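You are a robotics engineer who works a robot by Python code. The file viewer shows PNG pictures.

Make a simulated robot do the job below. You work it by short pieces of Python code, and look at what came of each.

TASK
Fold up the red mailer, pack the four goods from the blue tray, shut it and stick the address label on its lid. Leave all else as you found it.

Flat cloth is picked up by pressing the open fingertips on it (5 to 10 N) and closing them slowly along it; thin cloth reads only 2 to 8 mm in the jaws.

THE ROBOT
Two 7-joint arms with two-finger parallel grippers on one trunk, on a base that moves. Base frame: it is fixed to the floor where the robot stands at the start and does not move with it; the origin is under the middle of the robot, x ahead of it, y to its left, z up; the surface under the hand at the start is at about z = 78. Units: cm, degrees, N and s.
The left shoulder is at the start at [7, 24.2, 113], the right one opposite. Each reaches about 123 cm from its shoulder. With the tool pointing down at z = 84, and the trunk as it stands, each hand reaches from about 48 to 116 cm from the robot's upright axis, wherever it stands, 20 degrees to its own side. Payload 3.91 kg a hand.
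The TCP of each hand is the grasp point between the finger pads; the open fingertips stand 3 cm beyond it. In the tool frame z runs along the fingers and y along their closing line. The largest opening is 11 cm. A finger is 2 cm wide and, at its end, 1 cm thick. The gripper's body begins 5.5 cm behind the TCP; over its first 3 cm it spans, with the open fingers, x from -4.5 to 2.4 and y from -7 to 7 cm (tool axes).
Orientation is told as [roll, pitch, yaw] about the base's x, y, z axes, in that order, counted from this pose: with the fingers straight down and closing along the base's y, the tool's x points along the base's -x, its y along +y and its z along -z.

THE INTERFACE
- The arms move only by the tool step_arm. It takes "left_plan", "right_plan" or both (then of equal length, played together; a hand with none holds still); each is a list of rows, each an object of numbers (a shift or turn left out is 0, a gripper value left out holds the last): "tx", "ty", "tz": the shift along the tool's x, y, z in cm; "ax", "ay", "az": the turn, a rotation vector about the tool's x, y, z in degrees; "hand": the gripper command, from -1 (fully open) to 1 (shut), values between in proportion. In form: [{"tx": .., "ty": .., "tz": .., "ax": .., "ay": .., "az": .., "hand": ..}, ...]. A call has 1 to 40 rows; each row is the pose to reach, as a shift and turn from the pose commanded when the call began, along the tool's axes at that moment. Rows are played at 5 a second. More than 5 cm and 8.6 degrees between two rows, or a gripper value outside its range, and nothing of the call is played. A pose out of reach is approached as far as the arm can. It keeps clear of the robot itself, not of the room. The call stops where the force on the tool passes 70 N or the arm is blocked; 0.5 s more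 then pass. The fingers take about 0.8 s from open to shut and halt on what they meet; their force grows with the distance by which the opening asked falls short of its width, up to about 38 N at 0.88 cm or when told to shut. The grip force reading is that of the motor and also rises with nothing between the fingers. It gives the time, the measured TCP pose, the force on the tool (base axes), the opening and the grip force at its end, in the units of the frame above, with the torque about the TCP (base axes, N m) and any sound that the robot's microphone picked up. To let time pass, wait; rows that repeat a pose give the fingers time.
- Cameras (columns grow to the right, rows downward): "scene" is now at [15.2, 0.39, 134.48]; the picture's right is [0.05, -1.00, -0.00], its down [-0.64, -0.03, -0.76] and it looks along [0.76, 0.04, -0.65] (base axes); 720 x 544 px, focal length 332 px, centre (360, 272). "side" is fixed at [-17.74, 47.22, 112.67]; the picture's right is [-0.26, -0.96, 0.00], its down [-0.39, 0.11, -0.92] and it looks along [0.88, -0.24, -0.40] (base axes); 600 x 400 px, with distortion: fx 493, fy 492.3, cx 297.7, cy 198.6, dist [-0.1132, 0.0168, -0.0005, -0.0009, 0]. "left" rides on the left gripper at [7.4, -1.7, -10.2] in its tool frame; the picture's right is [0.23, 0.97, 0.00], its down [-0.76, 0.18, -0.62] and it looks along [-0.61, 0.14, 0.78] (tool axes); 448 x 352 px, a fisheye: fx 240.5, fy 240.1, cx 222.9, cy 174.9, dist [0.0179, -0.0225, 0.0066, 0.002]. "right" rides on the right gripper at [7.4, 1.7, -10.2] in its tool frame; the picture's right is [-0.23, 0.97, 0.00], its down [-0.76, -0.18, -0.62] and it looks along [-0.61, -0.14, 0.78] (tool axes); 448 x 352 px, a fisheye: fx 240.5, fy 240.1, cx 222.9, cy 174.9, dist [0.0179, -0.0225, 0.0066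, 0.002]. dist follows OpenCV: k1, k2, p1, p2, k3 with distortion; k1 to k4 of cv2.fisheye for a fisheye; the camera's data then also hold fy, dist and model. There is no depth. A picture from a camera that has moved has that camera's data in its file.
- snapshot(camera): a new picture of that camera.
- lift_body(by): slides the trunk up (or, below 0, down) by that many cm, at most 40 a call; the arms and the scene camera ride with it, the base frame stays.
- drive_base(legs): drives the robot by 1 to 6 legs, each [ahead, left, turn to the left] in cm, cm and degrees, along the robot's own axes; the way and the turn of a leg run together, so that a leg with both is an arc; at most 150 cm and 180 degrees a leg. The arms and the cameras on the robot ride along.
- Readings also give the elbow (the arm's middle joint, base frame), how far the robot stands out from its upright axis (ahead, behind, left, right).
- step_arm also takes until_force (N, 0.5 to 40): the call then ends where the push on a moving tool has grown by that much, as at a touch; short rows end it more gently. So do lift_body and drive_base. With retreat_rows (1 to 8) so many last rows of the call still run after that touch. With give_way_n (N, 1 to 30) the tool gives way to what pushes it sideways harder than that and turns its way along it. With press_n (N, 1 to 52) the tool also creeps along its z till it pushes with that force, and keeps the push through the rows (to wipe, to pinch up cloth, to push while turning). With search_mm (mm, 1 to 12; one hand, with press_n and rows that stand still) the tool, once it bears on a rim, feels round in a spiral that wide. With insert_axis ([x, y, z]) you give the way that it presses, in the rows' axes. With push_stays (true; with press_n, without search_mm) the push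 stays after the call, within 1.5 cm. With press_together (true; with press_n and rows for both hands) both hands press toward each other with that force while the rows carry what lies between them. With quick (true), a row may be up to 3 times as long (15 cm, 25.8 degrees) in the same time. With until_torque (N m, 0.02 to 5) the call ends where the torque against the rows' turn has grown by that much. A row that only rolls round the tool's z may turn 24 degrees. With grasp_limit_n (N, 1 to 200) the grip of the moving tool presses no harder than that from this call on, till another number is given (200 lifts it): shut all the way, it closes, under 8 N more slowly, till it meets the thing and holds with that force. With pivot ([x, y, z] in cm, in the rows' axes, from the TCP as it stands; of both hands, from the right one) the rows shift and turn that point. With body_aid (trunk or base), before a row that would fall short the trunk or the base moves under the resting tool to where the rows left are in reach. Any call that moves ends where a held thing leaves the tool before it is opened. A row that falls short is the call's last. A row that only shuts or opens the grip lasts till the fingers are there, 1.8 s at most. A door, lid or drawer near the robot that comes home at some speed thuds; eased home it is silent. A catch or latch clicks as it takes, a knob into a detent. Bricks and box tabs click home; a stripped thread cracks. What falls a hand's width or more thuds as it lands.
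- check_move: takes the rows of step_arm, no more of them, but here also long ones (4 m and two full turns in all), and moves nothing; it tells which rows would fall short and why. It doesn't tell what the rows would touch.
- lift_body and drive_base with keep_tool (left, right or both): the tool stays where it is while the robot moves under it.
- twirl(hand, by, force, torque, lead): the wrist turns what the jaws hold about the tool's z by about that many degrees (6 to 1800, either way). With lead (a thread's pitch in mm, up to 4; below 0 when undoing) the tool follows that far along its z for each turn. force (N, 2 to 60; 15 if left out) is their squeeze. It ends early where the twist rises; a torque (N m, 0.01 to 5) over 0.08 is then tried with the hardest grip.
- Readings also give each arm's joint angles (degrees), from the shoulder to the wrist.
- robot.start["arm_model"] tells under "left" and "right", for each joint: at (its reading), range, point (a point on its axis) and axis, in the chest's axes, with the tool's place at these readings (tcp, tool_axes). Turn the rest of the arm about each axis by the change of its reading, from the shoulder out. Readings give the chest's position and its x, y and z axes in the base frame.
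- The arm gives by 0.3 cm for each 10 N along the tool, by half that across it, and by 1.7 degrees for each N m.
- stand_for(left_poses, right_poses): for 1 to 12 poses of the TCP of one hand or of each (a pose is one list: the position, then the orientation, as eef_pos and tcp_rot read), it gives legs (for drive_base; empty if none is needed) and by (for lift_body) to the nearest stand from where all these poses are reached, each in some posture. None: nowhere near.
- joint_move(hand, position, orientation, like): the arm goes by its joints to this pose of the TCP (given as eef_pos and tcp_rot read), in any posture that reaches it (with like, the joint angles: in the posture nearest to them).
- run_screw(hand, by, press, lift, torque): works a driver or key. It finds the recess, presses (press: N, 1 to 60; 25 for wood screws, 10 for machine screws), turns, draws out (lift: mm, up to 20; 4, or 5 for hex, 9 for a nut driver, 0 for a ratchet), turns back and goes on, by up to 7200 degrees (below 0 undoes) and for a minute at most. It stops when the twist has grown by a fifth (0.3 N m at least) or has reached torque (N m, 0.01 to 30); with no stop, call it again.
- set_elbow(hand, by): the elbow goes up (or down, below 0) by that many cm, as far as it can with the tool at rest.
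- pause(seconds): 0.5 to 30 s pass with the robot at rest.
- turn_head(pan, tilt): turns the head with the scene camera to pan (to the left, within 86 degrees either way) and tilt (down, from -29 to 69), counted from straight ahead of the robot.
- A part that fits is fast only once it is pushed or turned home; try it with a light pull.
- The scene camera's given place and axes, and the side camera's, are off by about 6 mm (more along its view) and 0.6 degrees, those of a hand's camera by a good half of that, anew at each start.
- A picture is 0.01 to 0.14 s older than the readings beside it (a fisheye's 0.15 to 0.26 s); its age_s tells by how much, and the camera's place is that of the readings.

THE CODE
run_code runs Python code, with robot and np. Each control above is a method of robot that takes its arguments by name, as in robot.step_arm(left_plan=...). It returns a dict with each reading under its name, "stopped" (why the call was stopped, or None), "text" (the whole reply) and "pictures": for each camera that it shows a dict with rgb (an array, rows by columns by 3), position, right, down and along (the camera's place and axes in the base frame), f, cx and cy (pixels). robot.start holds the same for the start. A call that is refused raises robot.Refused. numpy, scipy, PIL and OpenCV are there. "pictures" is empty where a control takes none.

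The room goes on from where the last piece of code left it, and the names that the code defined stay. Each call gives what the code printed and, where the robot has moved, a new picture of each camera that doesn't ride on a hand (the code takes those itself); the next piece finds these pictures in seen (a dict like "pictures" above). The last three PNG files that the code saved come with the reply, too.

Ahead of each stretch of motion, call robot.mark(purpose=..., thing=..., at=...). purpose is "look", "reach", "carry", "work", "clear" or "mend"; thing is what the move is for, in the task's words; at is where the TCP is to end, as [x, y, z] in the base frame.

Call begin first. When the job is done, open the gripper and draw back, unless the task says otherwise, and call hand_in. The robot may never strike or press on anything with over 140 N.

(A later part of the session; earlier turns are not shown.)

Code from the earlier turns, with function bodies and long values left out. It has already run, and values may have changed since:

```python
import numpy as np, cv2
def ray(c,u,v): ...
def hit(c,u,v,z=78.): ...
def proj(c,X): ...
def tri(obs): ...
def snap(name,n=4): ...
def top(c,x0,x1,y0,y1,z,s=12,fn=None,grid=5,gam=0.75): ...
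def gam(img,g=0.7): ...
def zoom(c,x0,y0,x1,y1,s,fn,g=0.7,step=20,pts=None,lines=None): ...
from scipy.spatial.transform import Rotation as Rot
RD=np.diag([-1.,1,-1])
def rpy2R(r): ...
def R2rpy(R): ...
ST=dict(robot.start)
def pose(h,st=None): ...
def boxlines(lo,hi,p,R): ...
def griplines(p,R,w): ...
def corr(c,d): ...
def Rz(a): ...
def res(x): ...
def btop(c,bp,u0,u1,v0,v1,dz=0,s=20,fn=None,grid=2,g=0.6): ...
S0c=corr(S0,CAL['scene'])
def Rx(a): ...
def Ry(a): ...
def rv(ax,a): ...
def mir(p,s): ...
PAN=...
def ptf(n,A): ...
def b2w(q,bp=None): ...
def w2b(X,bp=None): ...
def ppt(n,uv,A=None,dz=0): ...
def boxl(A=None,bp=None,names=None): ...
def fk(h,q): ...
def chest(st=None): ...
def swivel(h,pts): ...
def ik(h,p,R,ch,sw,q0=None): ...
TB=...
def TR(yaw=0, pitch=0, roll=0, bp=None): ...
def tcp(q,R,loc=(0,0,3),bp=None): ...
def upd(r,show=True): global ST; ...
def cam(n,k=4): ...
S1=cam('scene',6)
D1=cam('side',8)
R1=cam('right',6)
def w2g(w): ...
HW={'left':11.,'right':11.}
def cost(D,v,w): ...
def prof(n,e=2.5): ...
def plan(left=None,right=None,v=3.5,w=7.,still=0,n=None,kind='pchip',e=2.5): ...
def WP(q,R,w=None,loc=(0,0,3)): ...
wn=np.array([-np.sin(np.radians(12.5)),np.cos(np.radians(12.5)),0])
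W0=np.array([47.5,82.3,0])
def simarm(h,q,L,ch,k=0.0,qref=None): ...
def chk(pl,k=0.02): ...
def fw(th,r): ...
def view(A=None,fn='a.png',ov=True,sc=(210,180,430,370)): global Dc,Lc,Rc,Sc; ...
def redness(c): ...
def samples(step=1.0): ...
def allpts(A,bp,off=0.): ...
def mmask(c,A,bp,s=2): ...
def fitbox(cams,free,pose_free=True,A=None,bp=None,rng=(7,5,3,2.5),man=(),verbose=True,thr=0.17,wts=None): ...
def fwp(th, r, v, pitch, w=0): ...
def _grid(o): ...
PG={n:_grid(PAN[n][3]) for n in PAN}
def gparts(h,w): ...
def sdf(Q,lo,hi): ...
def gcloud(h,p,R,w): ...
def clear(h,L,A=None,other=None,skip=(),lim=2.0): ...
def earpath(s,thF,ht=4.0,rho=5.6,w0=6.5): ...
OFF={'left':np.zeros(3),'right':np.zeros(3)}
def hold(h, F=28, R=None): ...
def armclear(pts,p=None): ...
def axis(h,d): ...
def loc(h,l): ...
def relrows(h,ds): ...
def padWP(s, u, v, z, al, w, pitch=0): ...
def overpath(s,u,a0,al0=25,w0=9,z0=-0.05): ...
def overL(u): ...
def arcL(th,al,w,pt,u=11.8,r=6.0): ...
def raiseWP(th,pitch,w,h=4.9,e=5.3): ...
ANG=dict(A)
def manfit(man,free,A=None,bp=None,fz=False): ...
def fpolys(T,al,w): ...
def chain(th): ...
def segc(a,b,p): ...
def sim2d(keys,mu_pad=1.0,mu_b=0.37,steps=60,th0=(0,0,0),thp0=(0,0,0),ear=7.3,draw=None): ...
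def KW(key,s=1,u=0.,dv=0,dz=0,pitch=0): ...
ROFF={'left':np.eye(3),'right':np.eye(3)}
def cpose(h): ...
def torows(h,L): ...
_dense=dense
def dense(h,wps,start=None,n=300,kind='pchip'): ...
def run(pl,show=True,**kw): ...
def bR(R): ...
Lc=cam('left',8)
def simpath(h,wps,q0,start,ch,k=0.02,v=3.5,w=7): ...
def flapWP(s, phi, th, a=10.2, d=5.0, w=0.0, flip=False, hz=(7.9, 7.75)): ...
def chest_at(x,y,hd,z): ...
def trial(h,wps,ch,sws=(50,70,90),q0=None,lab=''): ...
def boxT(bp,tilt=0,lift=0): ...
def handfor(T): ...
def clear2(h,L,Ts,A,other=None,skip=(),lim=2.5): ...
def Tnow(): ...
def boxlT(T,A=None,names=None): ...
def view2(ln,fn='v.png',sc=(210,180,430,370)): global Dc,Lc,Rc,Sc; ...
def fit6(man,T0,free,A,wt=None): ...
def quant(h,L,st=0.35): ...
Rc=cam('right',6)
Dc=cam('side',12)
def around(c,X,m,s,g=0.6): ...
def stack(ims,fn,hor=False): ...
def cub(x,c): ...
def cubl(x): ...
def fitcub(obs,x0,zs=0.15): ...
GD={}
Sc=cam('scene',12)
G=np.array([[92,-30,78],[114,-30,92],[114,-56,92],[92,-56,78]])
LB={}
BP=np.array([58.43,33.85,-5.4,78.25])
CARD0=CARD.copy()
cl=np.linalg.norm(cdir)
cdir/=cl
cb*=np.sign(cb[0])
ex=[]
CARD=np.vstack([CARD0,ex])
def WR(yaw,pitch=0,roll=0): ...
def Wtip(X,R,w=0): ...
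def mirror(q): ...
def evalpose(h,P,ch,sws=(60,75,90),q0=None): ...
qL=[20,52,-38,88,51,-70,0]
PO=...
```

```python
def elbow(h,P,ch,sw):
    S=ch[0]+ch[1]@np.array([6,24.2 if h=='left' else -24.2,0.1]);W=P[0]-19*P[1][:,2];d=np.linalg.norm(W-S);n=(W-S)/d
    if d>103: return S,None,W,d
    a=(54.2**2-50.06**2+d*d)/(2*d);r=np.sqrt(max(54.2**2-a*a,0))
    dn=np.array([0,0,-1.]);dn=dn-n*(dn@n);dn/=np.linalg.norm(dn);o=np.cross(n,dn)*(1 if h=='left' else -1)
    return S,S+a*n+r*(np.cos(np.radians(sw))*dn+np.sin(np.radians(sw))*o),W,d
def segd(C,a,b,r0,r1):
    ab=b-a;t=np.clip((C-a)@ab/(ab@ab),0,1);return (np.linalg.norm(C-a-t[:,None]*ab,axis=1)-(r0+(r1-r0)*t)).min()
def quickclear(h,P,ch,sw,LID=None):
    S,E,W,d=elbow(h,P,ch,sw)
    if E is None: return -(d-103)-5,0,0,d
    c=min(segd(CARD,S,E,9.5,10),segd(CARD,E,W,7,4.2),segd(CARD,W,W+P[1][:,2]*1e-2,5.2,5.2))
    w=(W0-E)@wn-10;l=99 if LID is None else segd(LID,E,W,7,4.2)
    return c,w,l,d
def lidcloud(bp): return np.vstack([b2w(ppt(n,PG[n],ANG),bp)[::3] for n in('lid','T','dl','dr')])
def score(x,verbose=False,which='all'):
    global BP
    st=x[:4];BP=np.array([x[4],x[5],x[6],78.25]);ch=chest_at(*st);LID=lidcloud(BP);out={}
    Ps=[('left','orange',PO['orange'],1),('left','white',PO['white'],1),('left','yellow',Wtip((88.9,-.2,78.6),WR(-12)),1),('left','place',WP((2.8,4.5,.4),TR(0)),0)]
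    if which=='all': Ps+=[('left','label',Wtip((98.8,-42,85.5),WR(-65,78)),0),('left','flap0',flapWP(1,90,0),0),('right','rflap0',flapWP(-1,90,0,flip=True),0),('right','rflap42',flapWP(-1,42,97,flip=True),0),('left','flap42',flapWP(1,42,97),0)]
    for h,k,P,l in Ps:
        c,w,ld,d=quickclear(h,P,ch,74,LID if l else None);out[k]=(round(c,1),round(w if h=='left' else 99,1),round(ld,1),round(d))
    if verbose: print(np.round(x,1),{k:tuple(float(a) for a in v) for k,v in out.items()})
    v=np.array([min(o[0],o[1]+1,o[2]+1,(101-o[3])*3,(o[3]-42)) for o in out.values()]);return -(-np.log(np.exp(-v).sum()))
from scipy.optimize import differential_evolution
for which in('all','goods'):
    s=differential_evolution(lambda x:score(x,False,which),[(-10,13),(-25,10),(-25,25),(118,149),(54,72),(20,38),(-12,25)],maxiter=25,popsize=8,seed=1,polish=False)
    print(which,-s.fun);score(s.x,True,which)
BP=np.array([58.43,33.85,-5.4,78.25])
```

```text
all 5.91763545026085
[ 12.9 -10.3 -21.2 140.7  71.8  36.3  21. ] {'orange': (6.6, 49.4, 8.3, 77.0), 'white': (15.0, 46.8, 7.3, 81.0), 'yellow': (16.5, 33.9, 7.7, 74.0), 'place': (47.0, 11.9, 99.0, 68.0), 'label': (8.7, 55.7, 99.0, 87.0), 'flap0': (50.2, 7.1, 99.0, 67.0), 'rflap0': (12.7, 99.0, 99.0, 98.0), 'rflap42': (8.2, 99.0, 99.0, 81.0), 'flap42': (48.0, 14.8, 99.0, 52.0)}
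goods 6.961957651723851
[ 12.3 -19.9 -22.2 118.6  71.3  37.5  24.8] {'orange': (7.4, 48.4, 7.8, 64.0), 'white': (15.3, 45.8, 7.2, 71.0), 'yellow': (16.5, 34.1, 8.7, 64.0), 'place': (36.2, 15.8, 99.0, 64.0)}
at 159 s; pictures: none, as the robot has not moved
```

```python
s=differential_evolution(lambda x:score(x,False,'all'),[(-10,11),(-25,10),(-14,12),(125,149),(54,72),(20,39),(-12,22)],maxiter=30,popsize=8,seed=2,polish=False)
print(-s.fun);score(s.x,True)
for x in[(10,-8,-12,138,69,36,14),(10,-8,-12,143,69,36,14),(11,-8,-14,135,70,37,18),(11,-7,-10,135,70,37,10),(11,-6,-14,143,70,37,18),(11,-6,-14,135,66,36,15)]: score(np.array(x,float),True)
BP=np.array([58.43,33.85,-5.4,78.25])
print(robot.start['text'][:1500])
```

```text
5.0457237125281775
[ 10.9 -11.9 -13.5 138.5  71.8  37.8  13.3] {'orange': (5.5, 49.7, 10.9, 79.0), 'white': (13.8, 47.9, 9.3, 85.0), 'yellow': (16.5, 34.9, 7.0, 77.0), 'place': (48.3, 11.1, 99.0, 71.0), 'label': (7.3, 56.4, 99.0, 89.0), 'flap0': (52.5, 6.7, 99.0, 72.0), 'rflap0': (11.1, 99.0, 99.0, 96.0), 'rflap42': (7.1, 99.0, 99.0, 82.0), 'flap42': (52.0, 10.9, 99.0, 55.0)}
[ 10.  -8. -12. 138.  69.  36.  14.] {'orange': (5.5, 49.7, 7.7, 82.0), 'white': (13.9, 47.8, 6.0, 87.0), 'yellow': (16.5, 34.2, 3.9, 79.0), 'place': (46.5, 6.9, 99.0, 67.0), 'label': (7.0, 56.7, 99.0, 91.0), 'flap0': (54.9, 2.3, 99.0, 67.0), 'rflap0': (9.5, 99.0, 99.0, 91.0), 'rflap42': (6.6, 99.0, 99.0, 76.0), 'flap42': (51.0, 6.5, 99.0, 51.0)}
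[ 10.  -8. -12. 143.  69.  36.  14.] {'orange': (5.0, 50.7, 9.7, 84.0), 'white': (13.4, 49.1, 7.9, 89.0), 'yellow': (16.5, 35.4, 5.2, 81.0), 'place': (46.5, 8.2, 99.0, 70.0), 'label': (5.2, 58.6, 99.0, 94.0), 'flap0': (57.6, 3.3, 99.0, 69.0), 'rflap0': (11.6, 99.0, 99.0, 92.0), 'rflap42': (9.1, 99.0, 99.0, 78.0), 'flap42': (51.0, 7.7, 99.0, 54.0)}
[ 11.  -8. -14. 135.  70.  37.  18.] {'orange': (6.3, 49.0, 7.3, 79.0), 'white': (14.7, 46.6, 5.9, 84.0), 'yellow': (16.5, 33.2, 5.1, 76.0), 'place': (47.6, 6.5, 99.0, 65.0), 'label': (8.7, 55.2, 99.0, 88.0), 'flap0': (51.8, 2.0, 99.0, 66.0), 'rflap0': (8.3, 99.0, 99.0, 92.0), 'rflap42': (5.0, 99.0, 99.0, 76.0), 'flap42': (50.3, 6.9, 99.0, 48.0)}
[ 11.  -7. -10. 135.  70.  37.  10.] {'orange': (6.0, 49.2, 6.8, 81.0), 'white': (14.4, 46.9, 4.9, 86.0), 'yellow': (16.5, 33.3, 2.9, 77.0), 'place': (47.4, 5.3, 99.0, 66.0), 'label': (8.1, 55.6, 99.0, 90.0), 'flap0': (53.8, 1.1, 99.0, 68.0), 'rflap0': (6.6, 99.0, 99.0, 88.0), 'rflap42': (3.2, 99.0, 99.0, 75.0), 'flap42': (52.8, 4.1, 99.0, 50.0)}
[ 11.  -6. -14. 143.  70.  37.  18.] {'orange': (5.7, 50.3, 9.8, 84.0), 'white': (14.2, 48.2, 8.2, 88.0), 'yellow': (16.5, 34.4, 6.1, 80.0), 'place': (47.6, 6.8, 99.0, 69.0), 'label': (6.2, 57.9, 99.0, 93.0), 'flap0': (57.0, 1.7, 99.0, 67.0), 'rflap0': (12.0, 99.0, 99.0, 93.0), 'rflap42': (8.8, 99.0, 99.0, 78.0), 'flap42': (50.3, 6.7, 99.0, 53.0)}
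[ 11.  -6. -14. 135.  66.  36.  15.] {'orange': (6.4, 49.0, 2.2, 80.0), 'white': (14.9, 46.4, 0.8, 85.0), 'yellow': (16.5, 32.8, 0.1, 76.0), 'place': (46.6, 4.2, 99.0, 61.0), 'label': (8.8, 55.1, 99.0, 89.0), 'flap0': (52.7, -0.2, 99.0, 62.0), 'rflap0': (7.3, 99.0, 99.0, 87.0), 'rflap42': (4.8, 99.0, 99.0, 72.0), 'flap42': (51.8, 6.6, 99.0, 45.0)}
clock: 0.0
left_eef_pos: [73.57, 26.04, 104.09]
left_tcp_rot: [0.1, 0.1, 0.1]
left_contact_force: [0.3, 0.5, -0.2]
left_torque: [-0.01, -0.02, 0.0]
left_gripper_width: 11.02
left_grip_force: 0.1
left_joint angles: [71.2, 47.1, -53.0, 109.3, 84.3, -115.4, 56.6]
left_elbow: [44.76, 61.65, 102.64]
right_eef_pos: [66.24, -32.77, 109.3]
right_tcp_rot: [0.0, 0.1, 0.0]
right_contact_force: [0.5, 0.2, 0.3]
right_torque: [0.02, 0.01, -0.01]
right_gripper_width: 11.0
right_grip_force: 0.0
right_joint angles: [75.5, 58.0, -52.9, 116.8, -86.1, 115.2, -122.9]
right_elbow: [38.03, -68.44, 107.5]
trunk travel left (down, up): [-57.5, 36.5]
robot x, y, heading: [-0.02, -0.04, -0.1]
stands out: [80.0, 27.0, 71.6, 78.3]
chest position: [1.07, -0.05, 112.85]
chest axes: [[1.0, 0.0, -0.0092], [0.0, 1.0, 0.0006], [0.0092, -0.0006, 1.0]]
head pan, tilt: [2.9, 39.7]
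at 159 s; pictures: none, as the robot has not moved
```

```python
def full(x,qR=None,flip=True,sw=74):
    global BP
    st=x[:4];BP=np.array([x[4],x[5],x[6],78.25]);ch=chest_at(*st);LID=lidcloud(BP);print('==',x)
    Ps=[('left','orange',PO['orange'],1),('left','white',PO['white'],1),('left','yellow',Wtip((88.9,-.2,78.6),WR(-12)),1),('left','place',WP((2.8,4.5,.4),TR(0)),0),('left','label',Wtip((98.8,-42,85.5),WR(-65,78)),0),('left','flap0',flapWP(1,90,0),0),('left','flap42',flapWP(1,42,97),0),('right','rflap0',flapWP(-1,90,0,flip=flip),0),('right','rflap42',flapWP(-1,42,97,flip=flip),0),('right','rlid',WP((0,0,8),TR(-30)),0)]
    for h,k,P,l in Ps:
        c,w,ld,d=quickclear(h,P,ch,sw,LID if l else None)
        q,e,pts,s_=ik(h,P[0],P[1],ch,sw,np.array(qL if h=='left' else (qR or ST['right_joint angles']),float))
        print('  %8s card %5.1f wall %5.1f lid %5.1f d %3.0f e %.1f sw %3.0f'%(k,c,w,ld,d,e,s_),q.round().astype(int))
for x in[(12,-8,9.6,130,71,38,12),(12,-9,2,135,71,38,12),(11,-5,9.6,135,72,38,15)]: full(x)
BP=np.array([58.43,33.85,-5.4,78.25])
```

```text
== (12, -8, 9.6, 130, 71, 38, 12)
    orange card   4.4 wall  50.0 lid  12.9 d  85 e 0.0 sw  74 [ 64   3 -89  78  65 -85  16]
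     white card  12.5 wall  49.0 lid   9.7 d  91 e 0.0 sw  74 [ 65   4 -85  67  66 -84  34]
    yellow card  16.5 wall  34.7 lid   5.8 d  82 e 0.0 sw  74 [ 62  19 -83  85  64 -85  43]
     place card  48.5 wall   4.2 lid  99.0 d  70 e 0.0 sw  74 [ 34  56 -49 104  61 -88  40]
     label card   6.1 wall  57.1 lid  99.0 d  94 e 0.0 sw  74 [ 60  -5 -92  59 -12   7  74]
     flap0 card  57.8 wall   0.3 lid  99.0 d  73 e 0.0 sw  74 [ 45  64 -45 100  73 -97 -60]
    flap42 card  52.9 wall  -1.1 lid  99.0 d  52 e 0.0 sw  74 [-15  62  -5 129  22 -56  55]
    rflap0 card   0.8 wall 100.9 lid  99.0 d  82 e 0.0 sw  74 [  73    8  -81   85 -107   95  -17]
   rflap42 card  -7.3 wall  98.3 lid  99.0 d  68 e 0.0 sw  75 [  64    5  -97  107 -164   97  106]
      rlid card  -3.5 wall  86.8 lid  99.0 d  87 e 0.0 sw  74 [  68   -7  -89   76 -111   89  -70]
== (12, -9, 2, 135, 71, 38, 12)
    orange card   4.8 wall  50.0 lid  12.1 d  84 e 0.0 sw  74 [ 60  12 -88  81  62 -82  18]
     white card  13.0 wall  48.6 lid   9.6 d  89 e 0.0 sw  74 [ 61  13 -83  71  64 -81  36]
    yellow card  16.5 wall  34.7 lid   5.9 d  81 e 0.0 sw  74 [ 56  28 -79  87  61 -83  44]
     place card  48.5 wall   6.0 lid  99.0 d  70 e 0.0 sw  74 [ 14  59 -31 103  57 -85  37]
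     label card   6.2 wall  57.1 lid  99.0 d  93 e 0.0 sw  74 [ 57   4 -90  62  14   6  47]
     flap0 card  56.7 wall   1.7 lid  99.0 d  72 e 0.0 sw  74 [ 19  68 -21 101  70 -94 -62]
    flap42 card  52.9 wall   2.5 lid  99.0 d  53 e 0.0 sw  74 [-33  54  12 127  19 -51  52]
    rflap0 card   4.2 wall  99.4 lid  99.0 d  86 e 0.0 sw  74 [  71   -3  -85   77 -109   91  -22]
   rflap42 card  -1.9 wall  98.3 lid  99.0 d  73 e 0.0 sw  79 [  65   -4 -104   99 -164   91  107]
      rlid card   1.4 wall  85.1 lid  99.0 d  92 e 0.0 sw  74 [  65  -18  -93   65 -113   85  -75]
== (11, -5, 9.6, 135, 72, 38, 15)
    orange card   3.6 wall  51.0 lid  16.9 d  89 e 0.0 sw  74 [ 62  -2 -91  70  64 -81  14]
     white card  11.7 wall  50.5 lid  13.7 d  94 e 0.0 sw  74 [ 63  -1 -87  59  66 -80  32]
    yellow card  16.5 wall  35.5 lid   8.3 d  85 e 0.0 sw  74 [ 60  15 -85  78  63 -82  43]
     place card  48.6 wall   3.6 lid  99.0 d  73 e 0.0 sw  74 [ 35  52 -54  99  58 -84  44]
     label card   3.5 wall  59.7 lid  99.0 d  98 e 0.0 sw  74 [ 58 -11 -94  47   4  12  57]
     flap0 card  61.9 wall  -1.4 lid  99.0 d  73 e 0.0 sw  74 [ 43  61 -47  99  70 -94 -55]
    flap42 card  51.6 wall  -3.0 lid  99.0 d  54 e 0.0 sw  74 [ -6  60 -20 126  12 -58  65]
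    rflap0 card   3.4 wall  99.5 lid  99.0 d  83 e 0.0 sw  74 [  70    9  -82   83 -110   92  -24]
   rflap42 card  -4.0 wall  99.6 lid  99.0 d  69 e 0.0 sw  83 [  67    9 -104  106 -164   89  109]
      rlid card  -0.8 wall  86.3 lid  99.0 d  87 e 0.0 sw  74 [  66   -4  -90   75 -114   86  -75]
at 159 s; pictures: none, as the robot has not moved
```

```python
for bp in[(58.43,33.85,-5.4),(64,37,5),(68,38,10),(72,38,15)]:
    s=differential_evolution(lambda x:score(np.r_[x,bp],False,'goods'),[(-10,12),(-28,10),(-20,12),(135,149)],maxiter=20,popsize=8,seed=2,polish=False)
    print(round(-s.fun,1),end=' ');score(np.r_[s.x,bp],True,'goods')
for x in[(-2,-14,10,143,68,38,10),(0,-12,10,143,72,38,15)]: full(x)
BP=np.array([58.43,33.85,-5.4,78.25])
```

```text
1.4 [  9.  -27.5 -19.4 149.   58.4  33.8  -5.4] {'orange': (2.0, 54.2, 5.7, 80.0), 'white': (9.6, 54.9, 5.2, 87.0), 'yellow': (14.5, 44.3, 1.2, 82.0), 'place': (44.2, 28.8, 99.0, 76.0)}
3.9 [ 11.9 -20.3 -19.9 148.   64.   37.    5. ] {'orange': (4.2, 51.8, 7.5, 79.0), 'white': (12.2, 51.1, 6.6, 84.0), 'yellow': (15.9, 39.5, 4.5, 79.0), 'place': (47.3, 22.4, 99.0, 74.0)}
5.1 [ 11.9 -13.8 -19.7 145.6  68.   38.   10. ] {'orange': (5.4, 50.6, 8.2, 79.0), 'white': (13.7, 48.9, 7.1, 84.0), 'yellow': (16.5, 36.4, 5.7, 77.0), 'place': (48.3, 15.6, 99.0, 72.0)}
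6.1 [ 12.   -9.6 -20.  140.3  72.   38.   15. ] {'orange': (6.4, 49.4, 8.8, 78.0), 'white': (14.8, 46.9, 7.6, 83.0), 'yellow': (16.5, 34.0, 7.0, 75.0), 'place': (48.6, 10.8, 99.0, 69.0)}
== (-2, -14, 10, 143, 68, 38, 10)
    orange card  -2.3 wall  62.1 lid  27.0 d 100 e 0.0 sw  74 [ 60  -8 -88  40  66 -72 -10]
     white card  -8.4 wall   0.0 lid   0.0 d 106 e 1.9 sw  74 [ 64 -18 -90   8  78 -65  -1]
    yellow card  12.7 wall  49.5 lid  12.8 d  99 e 0.0 sw  74 [ 60   6 -82  45  65 -73  19]
     place card  48.3 wall  15.0 lid  99.0 d  88 e 0.0 sw  74 [ 41  44 -58  74  60 -77  24]
     label card -11.3 wall   0.0 lid   0.0 d 109 e 4.6 sw  74 [ 57 -23 -91   8  -2  36  61]
     flap0 card  61.9 wall  10.5 lid  99.0 d  89 e 0.0 sw  74 [ 52  51 -56  72  68 -86 -75]
    flap42 card  54.4 wall   5.0 lid  99.0 d  70 e 0.0 sw  74 [  6  57 -27 104  23 -42  49]
    rflap0 card  13.3 wall  93.2 lid  99.0 d  95 e 0.0 sw  74 [  69   -3  -84   56 -111   84  -31]
   rflap42 card  11.9 wall  95.4 lid  99.0 d  84 e 0.0 sw  82 [  63   -1 -103   81 -164   79  108]
      rlid card  18.6 wall  76.2 lid  99.0 d 101 e 0.0 sw  74 [  64  -22  -91   35 -111   76  -91]
== (0, -12, 10, 143, 72, 38, 15)
    orange card  -1.6 wall  60.1 lid  29.0 d  99 e 0.0 sw  74 [ 60  -7 -89  44  65 -73  -6]
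     white card  -7.1 wall   0.0 lid   0.0 d 105 e 0.7 sw  74 [ 64 -19 -91   8  78 -66   0]
    yellow card  13.6 wall  46.9 lid  14.7 d  97 e 0.0 sw  74 [ 59   7 -83  50  64 -74  23]
     place card  48.6 wall  14.8 lid  99.0 d  88 e 0.0 sw  74 [ 43  43 -60  73  60 -77  30]
     label card -10.3 wall   0.0 lid   0.0 d 108 e 3.8 sw  74 [ 56 -23 -91  11  -2  35  60]
     flap0 card  62.4 wall   9.4 lid  99.0 d  88 e 0.0 sw  74 [ 53  50 -57  73  67 -87 -69]
    flap42 card  51.6 wall   4.1 lid  99.0 d  69 e 0.0 sw  74 [ 11  57 -34 105  16 -47  61]
    rflap0 card  13.4 wall  91.0 lid  99.0 d  97 e 0.0 sw  74 [  69   -4  -83   50 -111   84  -41]
   rflap42 card   9.6 wall  97.5 lid  99.0 d  83 e 0.0 sw  84 [  65    2 -104   83 -164   73  104]
      rlid card  16.2 wall  76.5 lid  99.0 d 101 e 0.0 sw  74 [  64  -20  -90   36 -112   76  -97]
at 159 s; pictures: none, as the robot has not moved
```

```python
full((0,-12,10,143,68,38,10),qR=[64,0,-90,70,60,-80,30],flip=False)
BP=np.array([58.43,33.85,-5.4,78.25])
pl_,Rl_=pose('left');pr_,Rr_=pose('right')
tl,tr=loc('left',(0,0,3)),loc('right',(0,0,3));print(tl,tr)
# commanded poses (compliance), estimated from the loads
OFF['left']=Rz(BP[2])@np.array([-0.1,-0.1,-0.3]);ROFF['left']=bR(Rot.from_rotvec(np.radians([-0.1,-0.8,-0.3])).as_matrix())
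OFF['right']=Rz(BP[2])@np.array([0.1,-0.1,-1.2]);ROFF['right']=bR(Rot.from_rotvec(np.radians([-2.2,-0.8,-1.3])).as_matrix())
BPa=BP.copy();BPb=np.array([68.,38.,10.,78.25])
def ride(h,bp,lift):
    p,R=pose(h);Q=Rz(bp[2]-BPa[2]);dR=bR(Rx(-0.3 if h=='left' else 1.0))
    return (Q@(p-[BPa[0],BPa[1],0])+[bp[0],bp[1],lift],Q@dR@R,0.6)
s=np.r_[0,prof(7,2),1];lf=[0.1,0.6,0.9,1,1,0.8,0.5,0.15,-0.05]
pl={h:[ride(h,BPa+(BPb-BPa)*a,b) for a,b in zip(s,lf)] for h in('left','right')}
chk(pl)
```

```text
== (0, -12, 10, 143, 68, 38, 10)
    orange card  -1.6 wall  60.1 lid  25.2 d  99 e 0.0 sw  74 [ 60  -7 -89  44  65 -73  -6]
     white card  -7.1 wall   0.0 lid   0.0 d 105 e 0.7 sw  74 [ 64 -19 -91   8  78 -66   0]
    yellow card  13.6 wall  46.9 lid  11.6 d  97 e 0.0 sw  74 [ 59   7 -83  50  64 -74  23]
     place card  48.3 wall  12.6 lid  99.0 d  85 e 0.0 sw  74 [ 39  45 -57  79  59 -77  27]
     label card -10.3 wall   0.0 lid   0.0 d 108 e 3.8 sw  74 [ 56 -23 -91  11  -2  35  60]
     flap0 card  61.9 wall   7.9 lid  99.0 d  86 e 0.0 sw  74 [ 50  52 -54  77  67 -87 -72]
    flap42 card  54.4 wall   3.4 lid  99.0 d  67 e 0.0 sw  74 [  3  57 -26 108  20 -43  52]
    rflap0 card  12.2 wall  95.0 lid  99.0 d  93 e 0.0 sw  74 [ 68   0 -84  63  68 -85 -28]
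   rflap42 card   9.8 wall  95.8 lid  99.0 d  81 e 0.0 sw  74 [ 58   1 -98  86  10 -83 104]
      rlid card  14.4 wall  79.1 lid  99.0 d  99 e 0.0 sw  74 [ 63 -17 -91  45  67 -77  95]
[ 2.01 11.74  0.82] [  1.73 -11.77   0.89]
{'left': 9, 'right': 9} every row is in reach
   left clear card/leftwall/backwall [51.41  9.52 28.25] q [ 27.  46. -37.  77.  45. -58.  17.] max|j6| 58.0 sw 65.0
   right clear card/leftwall/backwall [13.97 52.66 28.77] q [  66.  -10. -109.   51. -128.   59.  -99.] max|j6| 76.0 sw 93.0
at 159 s; pictures: scene, side
```

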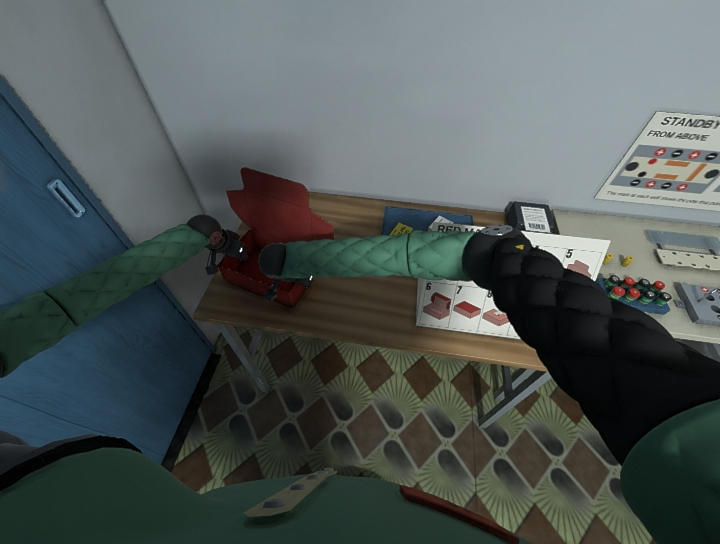

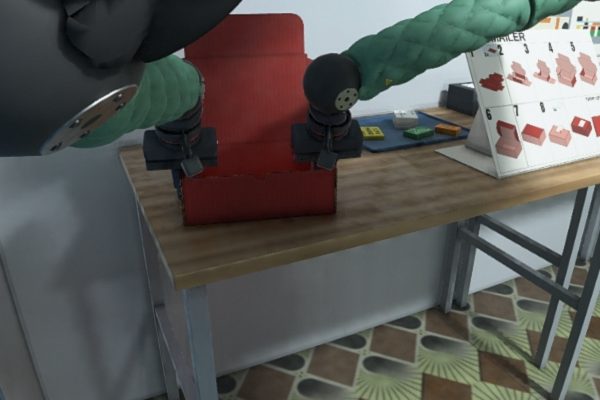

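```python
def rob2w(st,X): return np.r_[st[:2],0]+Rz(st[2])@np.asarray(X,float)
def w2rob(st,X): return Rz(st[2]).T@(np.asarray(X,float)-np.r_[st[:2],0])
stB0=np.array(ST['robot x, y, heading']);stA=np.array([12,-14,-18.])
# right: open, withdraw
pr,Rr=pose('right')
wr=[(pr-Rr@[0,0,0.5],Rr,3.4),(pr-Rr@[0,0,11],Rr,3.4),(np.array([43,-4,106.]),WR(0,20),3.4)]
Lr=plan(right=wr,v=3.2,e=2)['right'];Lr=[(p,R,3.4) for p,R,w in Lr]
s=np.r_[0,0,0,0,0,prof(7,2),1];lf=[-0.3,-0.3,-0.3,-0.1,0.5,0.9,1.1,1.1,1.1,0.9,0.5,0.1,-0.1]
Ll=[ride('left',BPa+(BPb-BPa)*a,b) for a,b in zip(s,lf)]
hov=np.array([87.5,0.3,92.]);hovR=WR(-12.4)
p_pre=rob2w(stB0,w2rob(stA,hov))+[0,0,3];R_pre=Rz(stB0[2]-stA[2])@hovR;print('pre-drive left',p_pre)
pe,Re,_=Ll[-1]
D=_dense('left',[(pe-Re@[0,0,10.5],Re,3.4),(p_pre,R_pre,8.2)],(pe,Re));C=cost(D,3.2,7);n=int(np.ceil(C[-1]+2));ix=np.round(np.interp(prof(n,2)*C[-1],C,np.arange(len(C)))).astype(int)
Ll+=[(pe,Re,3.4)]+[(D[0][i],D[1][i],3.4 if np.linalg.norm(D[0][i]-pe)<9 else 8.2) for i in ix]
Lr+=[Lr[-1]]*(len(Ll)-len(Lr));pl={'left':Ll,'right':Lr}
Ts=[boxT(BPa+(BPb-BPa)*a,0,max(b,0)) for a,b in zip(s,lf)]
chk(pl);clear2('right',Lr,Ts,ANG,Ll,skip=('or','ir','gr','fer','ber','base'));clear2('left',Ll,Ts,ANG,Lr,skip=('ol','il','gl','fel','bel','base'))
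# swept path of the left hand during the drive
Lw=[]
for f in np.linspace(0,1,15):
    st=stB0+(stA-stB0)*f;Lw.append((rob2w(st,w2rob(stB0,p_pre)),Rz(st[2]-stB0[2])@R_pre,8.2))
clear2('left',Lw,Ts[-1:],ANG,[Lr[-1]],lim=8)
# joint path of the right arm to its rest pose
qa=simarm('right',ST['right_joint angles'],Lr,chest(),0.02)[-1][0]
PARK=(rob2w(stB0,[42,-16,112]),WR(stB0[2]+30,25))
qb,e,pts,sw=ik('right',PARK[0],PARK[1],chest(),65,np.array([20,20,-50,120,50,-70,60.]));print(qa.round(),qb.round(),e,sw,pts[3])
cp,cR=chest()
for f in np.linspace(0,1,7):
    t,R,pts,_=fk('right',qa+(qb-qa)*f);print((cp+cR@t).round(),(cR@R)[:,2].round(2),np.round(armclear(pts@cR.T+cp,cp+cR@t),1))
```

```text
pre-drive left [54.19 31.84 95.  ]
{'left': 26, 'right': 26} every row is in reach
   left clear card/leftwall/backwall [38.48  8.13 28.25] q [ 25.  49. -36. 106.  54. -97.  41.] max|j6| 97.0 sw 62.0
   right clear card/leftwall/backwall [15.51 50.8  41.84] q [  83.   23. -109.  130. -127.   88.  -58.] max|j6| 91.0 sw 95.0
right 26 near: {('cam', 'F'): (0.98, 0), ('low', 'z'): (-0.28, 0)}
left 26 near: {('cam', 'F'): (1.54, 2), ('low', 'z'): (0.37, 2)}
left 15 near: {('f+', 'F'): (6.1, 3), ('f-', 'F'): (6.23, 2), ('f-', 'fer'): (6.38, 2), ('f-', 'or'): (6.07, 2), ('f-', 'gr'): (6.12, 2), ('f-', 'ir'): (6.23, 2), ('f+', 'fer'): (6.56, 5), ('f+', 'or'): (6.0, 5), ('f+', 'gr'): (6.0, 5), ('f+', 'ir'): (6.0, 5), ('body', 'lid'): (5.66, 6), ('body', 'T'): (6.0, 6), ('f+', 'ber'): (7.19, 6), ('body', 'dr'): (2.69, 8), ('wrist', 'T'): (7.7, 6), ('f+', 'lid'): (7.97, 7), ('f+', 'dr'): (4.15, 8)}
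[  83.   23. -109.  130. -127.   88.  -58.] [ 30.  52. -50. 144.  48. -92.  42.] 6.870507896710828 63.533480712249535 [ 31.08 -75.26 113.66]
[ 43.  -4. 106.] [ 0.34 -0.   -0.94] [24.6 76.2 48.1]
[ 29.   1. 109.] [-0.4   0.35 -0.85] [24.  72.5 51.3]
[ 25.   5. 122.] [-0.63  0.73 -0.25] [23.5 70.8 55.6]
[ 34.   5. 131.] [-0.21  0.96  0.2 ] [25.8 73.5 60.8]
[ 46.  -0. 128.] [0.39 0.92 0.07] [29.3 80.1 58.2]
[ 50. -10. 118.] [ 0.57  0.66 -0.49] [23.7 88.4 57.2]
[ 43. -23. 110.] [ 0.22  0.26 -0.94] [26.2 96.9 63.1]
at 159 s; pictures: scene, side
```

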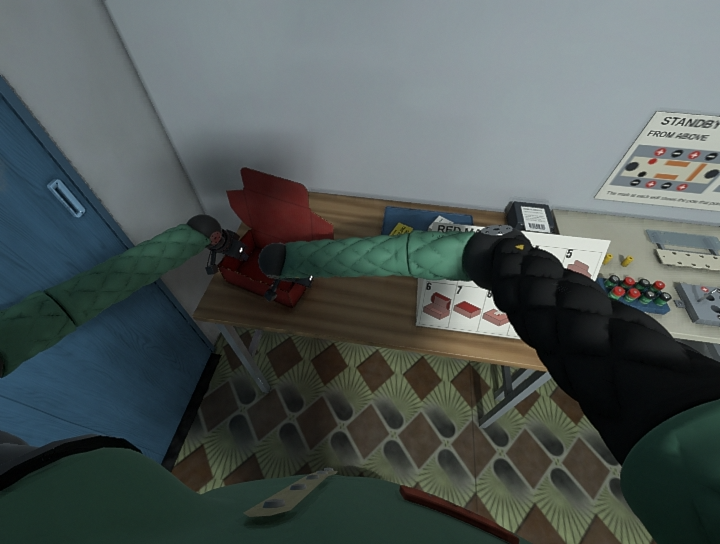

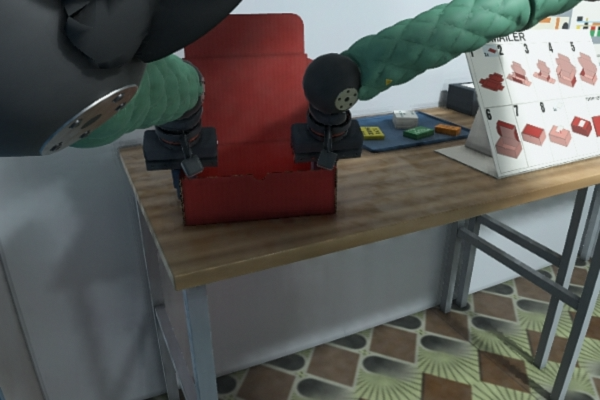

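```python
wr=[(pr-Rr@[0,0,0.5],Rr,3.4),(pr-Rr@[0,0,11],Rr,3.4),(np.array([47,0,99.]),WR(5,15),3.4)]
Lr=plan(right=wr,v=3.0,e=2)['right'];Lr=[(p,R,3.4) for p,R,w in Lr]
Ll=[ride('left',BPa+(BPb-BPa)*a,b) for a,b in zip(s,lf)]
hov=np.array([83.5,0.5,93.])
p_pre=rob2w(stB0,w2rob(stA,hov))+[0,0,3]
pe,Re,_=Ll[-1]
D=_dense('left',[(pe-Re@[0,0,10.5],Re,3.4),(p_pre,R_pre,8.2)],(pe,Re));C=cost(D,3.4,7);n=int(np.ceil(C[-1]+2));ix=np.round(np.interp(prof(n,2)*C[-1],C,np.arange(len(C)))).astype(int)
Ll+=[(pe,Re,3.4)]+[(D[0][i],D[1][i],3.4 if np.linalg.norm(D[0][i]-pe)<9 else 8.2) for i in ix]
Lr+=[Lr[-1]]*(len(Ll)-len(Lr));pl={'left':Ll,'right':Lr}
chk(pl);clear2('left',Ll,Ts,ANG,Lr,skip=('ol','il','gl','fel','bel','base'))
robot.mark(purpose='carry',thing='red mailer',at=[round(float(x),1) for x in pe])
r=run({h:L[:13] for h,L in pl.items()})
T_=Tnow();print(T_[1],R2rpy(T_[0]@RD))
robot.mark(purpose='clear',thing='red mailer',at=[round(float(x),1) for x in p_pre])
r=run({'left':Ll[13:]})
BP=BPb.copy()
view2(boxl(ANG),sc=(210,140,430,330))
```

```text
{'left': 27, 'right': 27} every row is in reach
   left clear card/leftwall/backwall [38.2   7.42 28.25] q [ 22.  51. -36. 112.  54. -97.  45.] max|j6| 97.0 sw 64.0
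   right clear card/leftwall/backwall [15.51 50.83 41.84] q [  79.   21. -110.  119. -126.   79.  -69.] max|j6| 87.0 sw 95.0
left 27 near: {('cam', 'F'): (1.54, 2), ('low', 'z'): (0.37, 2)}
t 162.8 stopped: None
  left tip(b) [ 7.88 16.89  0.75] rpy [  0.1 -23.2   9.9] F(b) [-2.39 -1.33  7.9 ] T [-0.11  0.04 -0.03] w 0.92 gf 14.4 
     el [9.7, 50.08, 110.4] q [26.6, 47.4, -37.8, 79.3, 45.8, -58.1, 18.8]
  right tip(b) [ -7.25 -28.98  17.76] rpy [ -0.7 -16.7   2.7] F(b) [ 0.14 -0.39  0.4 ] T [-0.    0.02 -0.02] w 3.45 gf 0.1 
     el [55.88, -42.22, 125.44] q [70.8, 16.7, -101.4, 114.6, -130.1, 88.9, -70.4]
  >> left joints allow a turn about the tool's z of: [210.0, -220.0]
  >> right joints allow a turn about the tool's z of: [280.0, -130.0]
   left err(b) [-0.07  0.03  0.04] swivel 67 clear [54.25 12.86 28.48] chest z 143.23
   right err(b) [0.01 0.03 0.08] swivel 85 clear [19.13 67.85 48.43] chest z 143.23
[68.02 38.17 77.72] [0.63 0.39 9.9 ]
t 166.8 stopped: None
  left tip(b) [-7.35 -4.4  14.54] rpy [ 0.  -0.4 15.5] F(b) [ 0.36 -0.57 -0.4 ] T [-0.01 -0.   -0.01] w 8.19 gf 0.1 
     el [5.49, 53.44, 112.95] q [23.6, 53.6, -38.5, 113.6, 55.2, -94.2, 47.2]
  right tip(b) [ -7.23 -28.96  17.71] rpy [ -0.7 -16.7   2.7] F(b) [-1.04  0.4  -0.1 ] T [-0.    0.01 -0.03] w 3.45 gf 0.0 
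     el [56.23, -42.05, 125.35] q [70.8, 16.7, -101.4, 114.6, -130.1, 88.9, -70.4]
  >> left joints allow a turn about the tool's z of: [220.0, -140.0]
   left err(b) [ 0.12  0.01 -0.21] swivel 67 clear [38.29  8.77 44.84] chest z 143.2
at 167 s; pictures: scene, side, v.png
```

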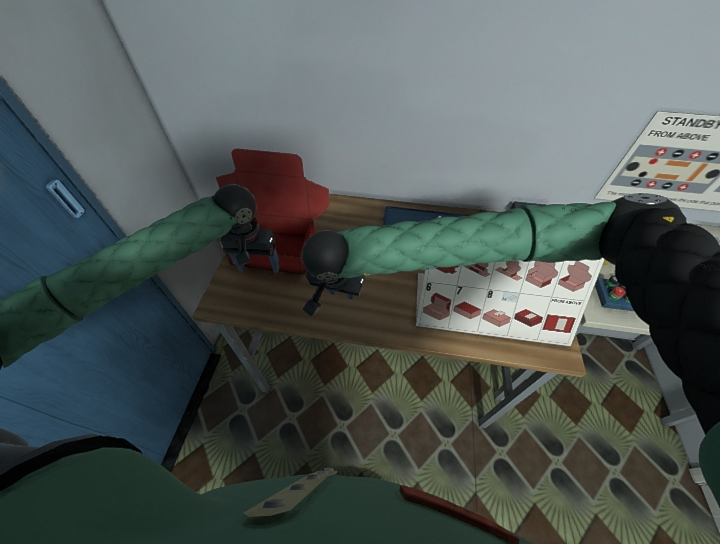

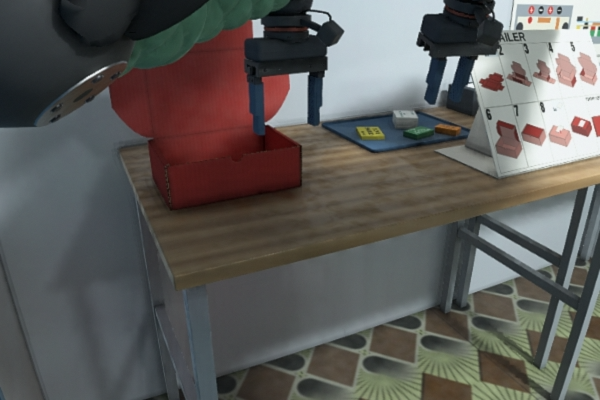

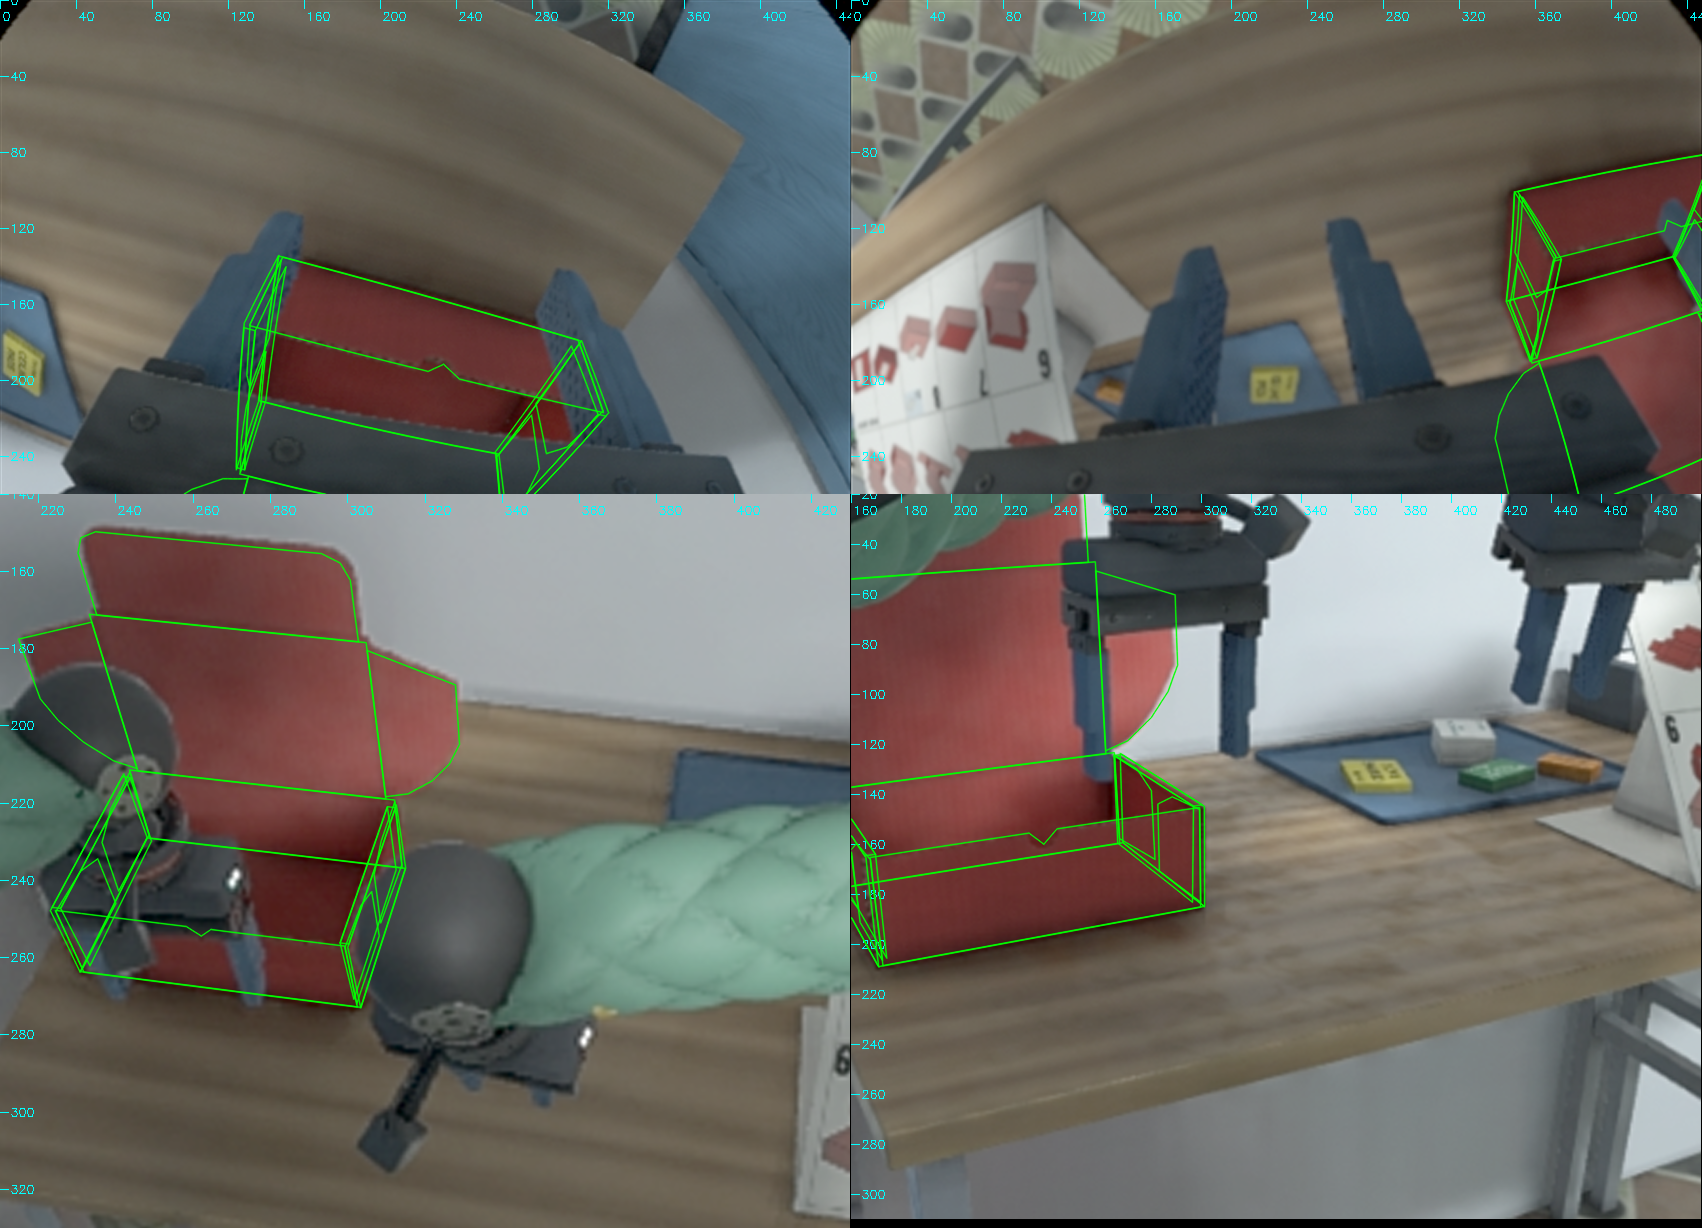

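```python
A_,bp_=fitbox([Sc,Dc,Lc,Rc],['B','lid'],True,ANG,BP)
qa=np.array(ST['right_joint angles']);cp,cR=chest()
for X,yw in[([42,-22,97],30),([44,-24,95],45),([40,-20,94],45)]:
    PARK=(rob2w(stB0,X),WR(stB0[2]+yw,10))
    qb,e,pts,sw=ik('right',PARK[0],PARK[1],chest(),70,np.array([20,20,-50,120,50,-70,60.]));print(PARK[0],qb.round(),round(e,2),round(sw),pts[3])
    for f in np.linspace(0,1,7):
        t,R,pts,_=fk('right',qa+(qb-qa)*f);X_=cp+cR@t;ln=PARK[0]-pose('right')[0];d=X_-pose('right')[0];dev=np.linalg.norm(d-ln*np.clip(d@ln/(ln@ln),0,1))
        print('   ',X_.round(),(cR@R)[:,2].round(2),np.round(armclear(pts@cR.T+cp,X_),1),round(dev,1))
    chA=chest_at(*stA,143.2);t,R,pts,_=fk('right',qb);print('  at A',np.round(armclear(pts@chA[1].T+chA[0],chA[0]+chA[1]@t),1),(chA[0]+chA[1]@t).round())
```

```text
fit [67.51 38.02  9.83 78.25] [0.02 0.02 0.14] {'B': (75.3, 1.2), 'lid': (11.2, 1.6)} n [94, 130, 35, 89] rms 2.15
[ 38.99 -30.5   97.  ] [ 13.  58. -50. 141.  40. -87.  37.] 0.0 70 [ 22.04 -80.51 114.07]
    [47.  6. 99.] [ 0.3   0.   -0.96] [19.1 67.8 48.4] 0.7
    [ 34.   8. 102.] [-0.4   0.42 -0.82] [19.  66.8 53.4] 13.8
    [ 32.  10. 112.] [-0.53  0.81 -0.23] [22.2 68.1 59.9] 20.7
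    [ 41.   6. 118.] [-0.05  0.99  0.14] [24.8 74.  59.5] 20.3
    [ 50.  -3. 113.] [ 0.5   0.87 -0.07] [19.  83.3 55.9] 15.6
    [ 50. -17. 103.] [ 0.58  0.53 -0.62] [17.9 93.5 58.6] 9.0
    [ 39. -30.  97.] [ 0.13  0.11 -0.98] [24.6 98.9 67.9] 0.0
  at A [ 22.6 100.5  65.5] [ 45. -48.  97.]
[ 41.3  -32.14  95.  ] [  9.  58. -44. 137.  43. -84.  16.] 0.0 70 [ 19.87 -80.92 113.5 ]
    [47.  6. 99.] [ 0.3   0.   -0.96] [19.1 67.8 48.4] 0.8
    [ 35.   8. 102.] [-0.4   0.42 -0.81] [19.  66.7 53.7] 13.4
    [ 33.  10. 112.] [-0.52  0.83 -0.22] [22.3 68.3 58.8] 19.6
    [ 43.   6. 117.] [-0.02  0.99  0.14] [22.8 74.8 57.4] 18.9
    [ 53.  -5. 112.] [ 0.53  0.85 -0.08] [16.  85.  53.5] 15.6
    [ 53. -18. 101.] [ 0.58  0.52 -0.63] [14.8 95.8 56.3] 9.9
    [ 41. -32.  95.] [ 0.1   0.14 -0.98] [21.7 98.9 65.7] 0.0
  at A [ 20.8 100.5  64.6] [ 46. -50.  95.]
[ 36.69 -28.86  94.  ] [ 14.  57. -55. 139.  38. -83.  24.] 0.0 70 [ 21.99 -79.94 113.24]
    [47.  6. 99.] [ 0.3   0.   -0.96] [19.1 67.8 48.4] 0.7
    [ 34.   8. 101.] [-0.4   0.4  -0.83] [18.9 66.9 53.4] 13.8
    [ 31.   9. 110.] [-0.55  0.79 -0.26] [22.  68.  59.8] 20.5
    [ 39.   6. 116.] [-0.1   0.99  0.11] [24.9 73.1 61. ] 19.0
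    [ 48.  -2. 111.] [ 0.44  0.89 -0.09] [19.6 81.8 57.6] 13.2
    [ 47. -15. 100.] [ 0.53  0.57 -0.63] [18.2 91.6 60.4] 7.2
    [ 37. -29.  94.] [ 0.1   0.14 -0.98] [24.6 98.9 69.7] 0.0
  at A [ 21.9 100.5  66.2] [ 44. -45.  94.]
at 167 s; pictures: none, as the robot has not moved
```

```python
PARK=(rob2w(stB0,[45,-22,96]),WR(stB0[2]+45,18))
qb,e,pts,sw=ik('right',PARK[0],PARK[1],chest(),52,np.array([9,58,-44,137,43,-84,16.]));print(PARK[0],qb.round(),round(e,2),round(sw),pts[3])
mx=0
for f in np.linspace(0,1,13):
    t,R,pts,_=fk('right',qa+(qb-qa)*f);X_=cp+cR@t;ln=PARK[0]-pose('right')[0];d=X_-pose('right')[0];mx=max(mx,np.linalg.norm(d-ln*np.clip(d@ln/(ln@ln),0,1)))
    print(X_.round(),np.round(armclear(pts@cR.T+cp,X_)[0],1),end=' | ')
print(mx)
robot.mark(purpose='clear',thing='red mailer',at=[round(float(x),1) for x in PARK[0]])
try:
    r=robot.joint_move(hand='right',position=[float(x) for x in PARK[0]],orientation=[float(x) for x in R2rpy(PARK[1])],like=[float(x) for x in qb]);upd(r)
except robot.Refused as e: print('refused',e)
```

```text
[ 41.95 -30.    96.  ] [ -6.  45. -24. 138.  37. -87.   3.] 0.0 52 [ 10.44 -74.94 103.9 ]
[47.  6. 99.] 19.1 | [ 39.   9. 100.] 17.9 | [ 33.  11. 104.] 18.3 | [ 31.  13. 110.] 19.0 | [ 32.  13. 116.] 21.0 | [ 37.  11. 121.] 23.7 | [ 44.   8. 123.] 24.7 | [ 50.   2. 121.] 21.5 | [ 55.  -4. 116.] 17.0 | [ 56. -11. 110.] 15.0 | [ 54. -17. 104.] 15.2 | [ 49. -24.  99.] 17.6 | [ 42. -30.  96.] 21.8 | 25.133824035009333
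t 172.4 stopped: None
  left tip(b) [-18.37  -4.73  14.55] rpy [ 0.  -0.4 15.4] F(b) [0.13 0.18 0.2 ] T [0.02 0.03 0.02] w 8.19 gf 0.1 
     el [5.83, 53.29, 113.42] q [23.7, 53.4, -38.5, 112.9, 55.4, -94.1, 46.7]
  right tip(b) [-36.85 -61.83  14.95] rpy [ -0.2 -18.1  54.6] F(b) [-0.63 -0.09  0.3 ] T [-0.04 -0.   -0.06] w 3.45 gf 0.0 
     el [10.58, -75.79, 103.94] q [-5.8, 45.6, -25.1, 138.4, 36.8, -86.8, 4.2]
at 172 s; pictures: scene, side
```

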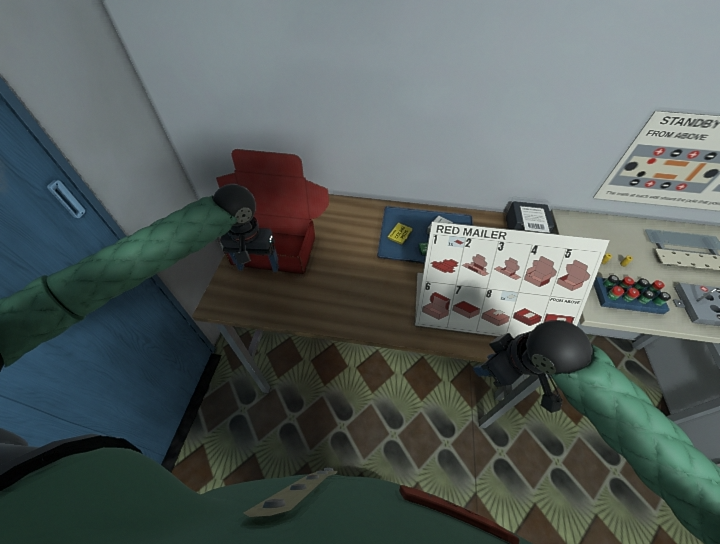

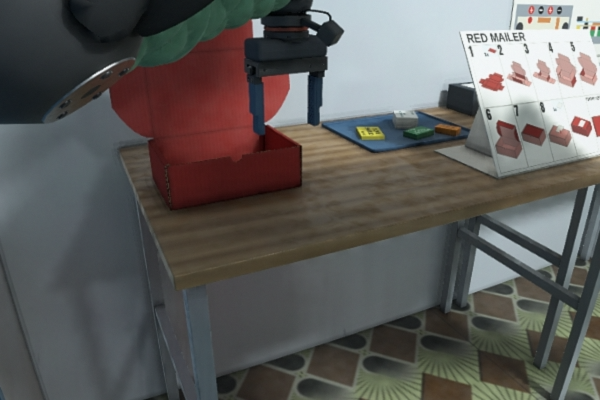

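```python
def leg(a,b):
    d=Rz(a[2]).T@np.r_[np.array(b[:2])-a[:2],0];th=b[2]-a[2];k=np.sinc(np.radians(th)/2/np.pi)
    v=Rz(-th/2)@d/k;return [round(float(v[0]),1),round(float(v[1]),1),round(float(th),1)]
def sweep(a,lg,LID):
    out={}
    for h in('left','right'):
        t,R,pts,_=fk(h,ST[h+'_joint angles']);cp,cR=chest();P=pts@cR.T+cp;p,Rr=pose(h);G_=gcloud(h,p,Rr,HW[h]);m=[]
        for f in np.linspace(0,1,12):
            th=lg[2]*f;d=Rz(a[2]+th/2)@np.array([lg[0],lg[1],0])*f*np.sinc(np.radians(th)/2/np.pi)
            mv=lambda X:(X-np.r_[a[:2],0])@Rz(th).T+np.r_[a[:2],0]+d
            Q=mv(P);g=mv(G_)
            m.append([*armclear(Q,mv(p)),min(segd(LID,Q[3],Q[5],7,4.2),segd(LID,Q[1],Q[3],9.5,10)),cKDTree(LID).query(g)[0].min(),cKDTree(CARD).query(g)[0].min()])
        print(h,'card/leftwall/backwall/arm-box/hand-box/hand-card',np.min(m,0).round(1),'end',mv(p))
from scipy.spatial import cKDTree
def boxcloud(A=None): return np.vstack([b2w(ppt(n,PG[n],A or ANG))[::2] for n in PAN])
st=np.array(ST['robot x, y, heading']);lg=leg(st,stA);print(lg);sweep(st,lg,boxcloud())
robot.mark(purpose='reach',thing='goods on the blue tray',at=[83.5,0.5,96.])
r=robot.drive_base(legs=[lg]);upd(r);print(ST['robot x, y, heading'],ST['stands out'],pose('left')[0])
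Lc=cam('left',6);Sc=cam('scene',6)
ln=sum([cubl(x) for x in GD.values()],[])
stack([zoom(Lc,0,0,448,260,3,None,0.6,lines=ln),around(Sc,np.array([[78,8,78],[104,8,78],[104,-26,78],[78,-26,78]]),5,8)],'a.png')
```

```text
[18.1, 3.2, -27.6]
left card/leftwall/backwall/arm-box/hand-box/hand-card [10.7  9.3 17.6  9.7  4.9  9.9] end [83.65  0.45 95.8 ]
right card/leftwall/backwall/arm-box/hand-box/hand-card [20.2 99.4 63.4 66.5 56.5 17.3] end [ 47.96 -48.81  96.05]
t 174.2 stopped: None
  left tip(b) [  9.08 -40.28  14.51] rpy [  0.1  -0.1 -12.5] F(b) [ 0.49 -0.7  -0.4 ] T [ 0.01  0.04 -0.02] w 8.19 gf 0.0 
     el [54.47, 41.66, 113.48] q [23.6, 53.7, -38.5, 113.3, 55.6, -94.3, 46.9]
  right tip(b) [-34.02 -82.13  14.91] rpy [  0.  -18.   26.6] F(b) [ 0.38 -0.17  0.2 ] T [ 0.03 -0.02  0.01] w 3.45 gf 0.1 
     el [-1.51, -74.87, 104.05] q [-6.0, 45.7, -25.1, 138.8, 36.6, -86.9, 4.4]
[12.18, -14.35, -18.2] [69.6, 27.0, 76.5, 71.2] [83.93 -0.1  95.76]
at 174 s; pictures: scene, side, a.png
```

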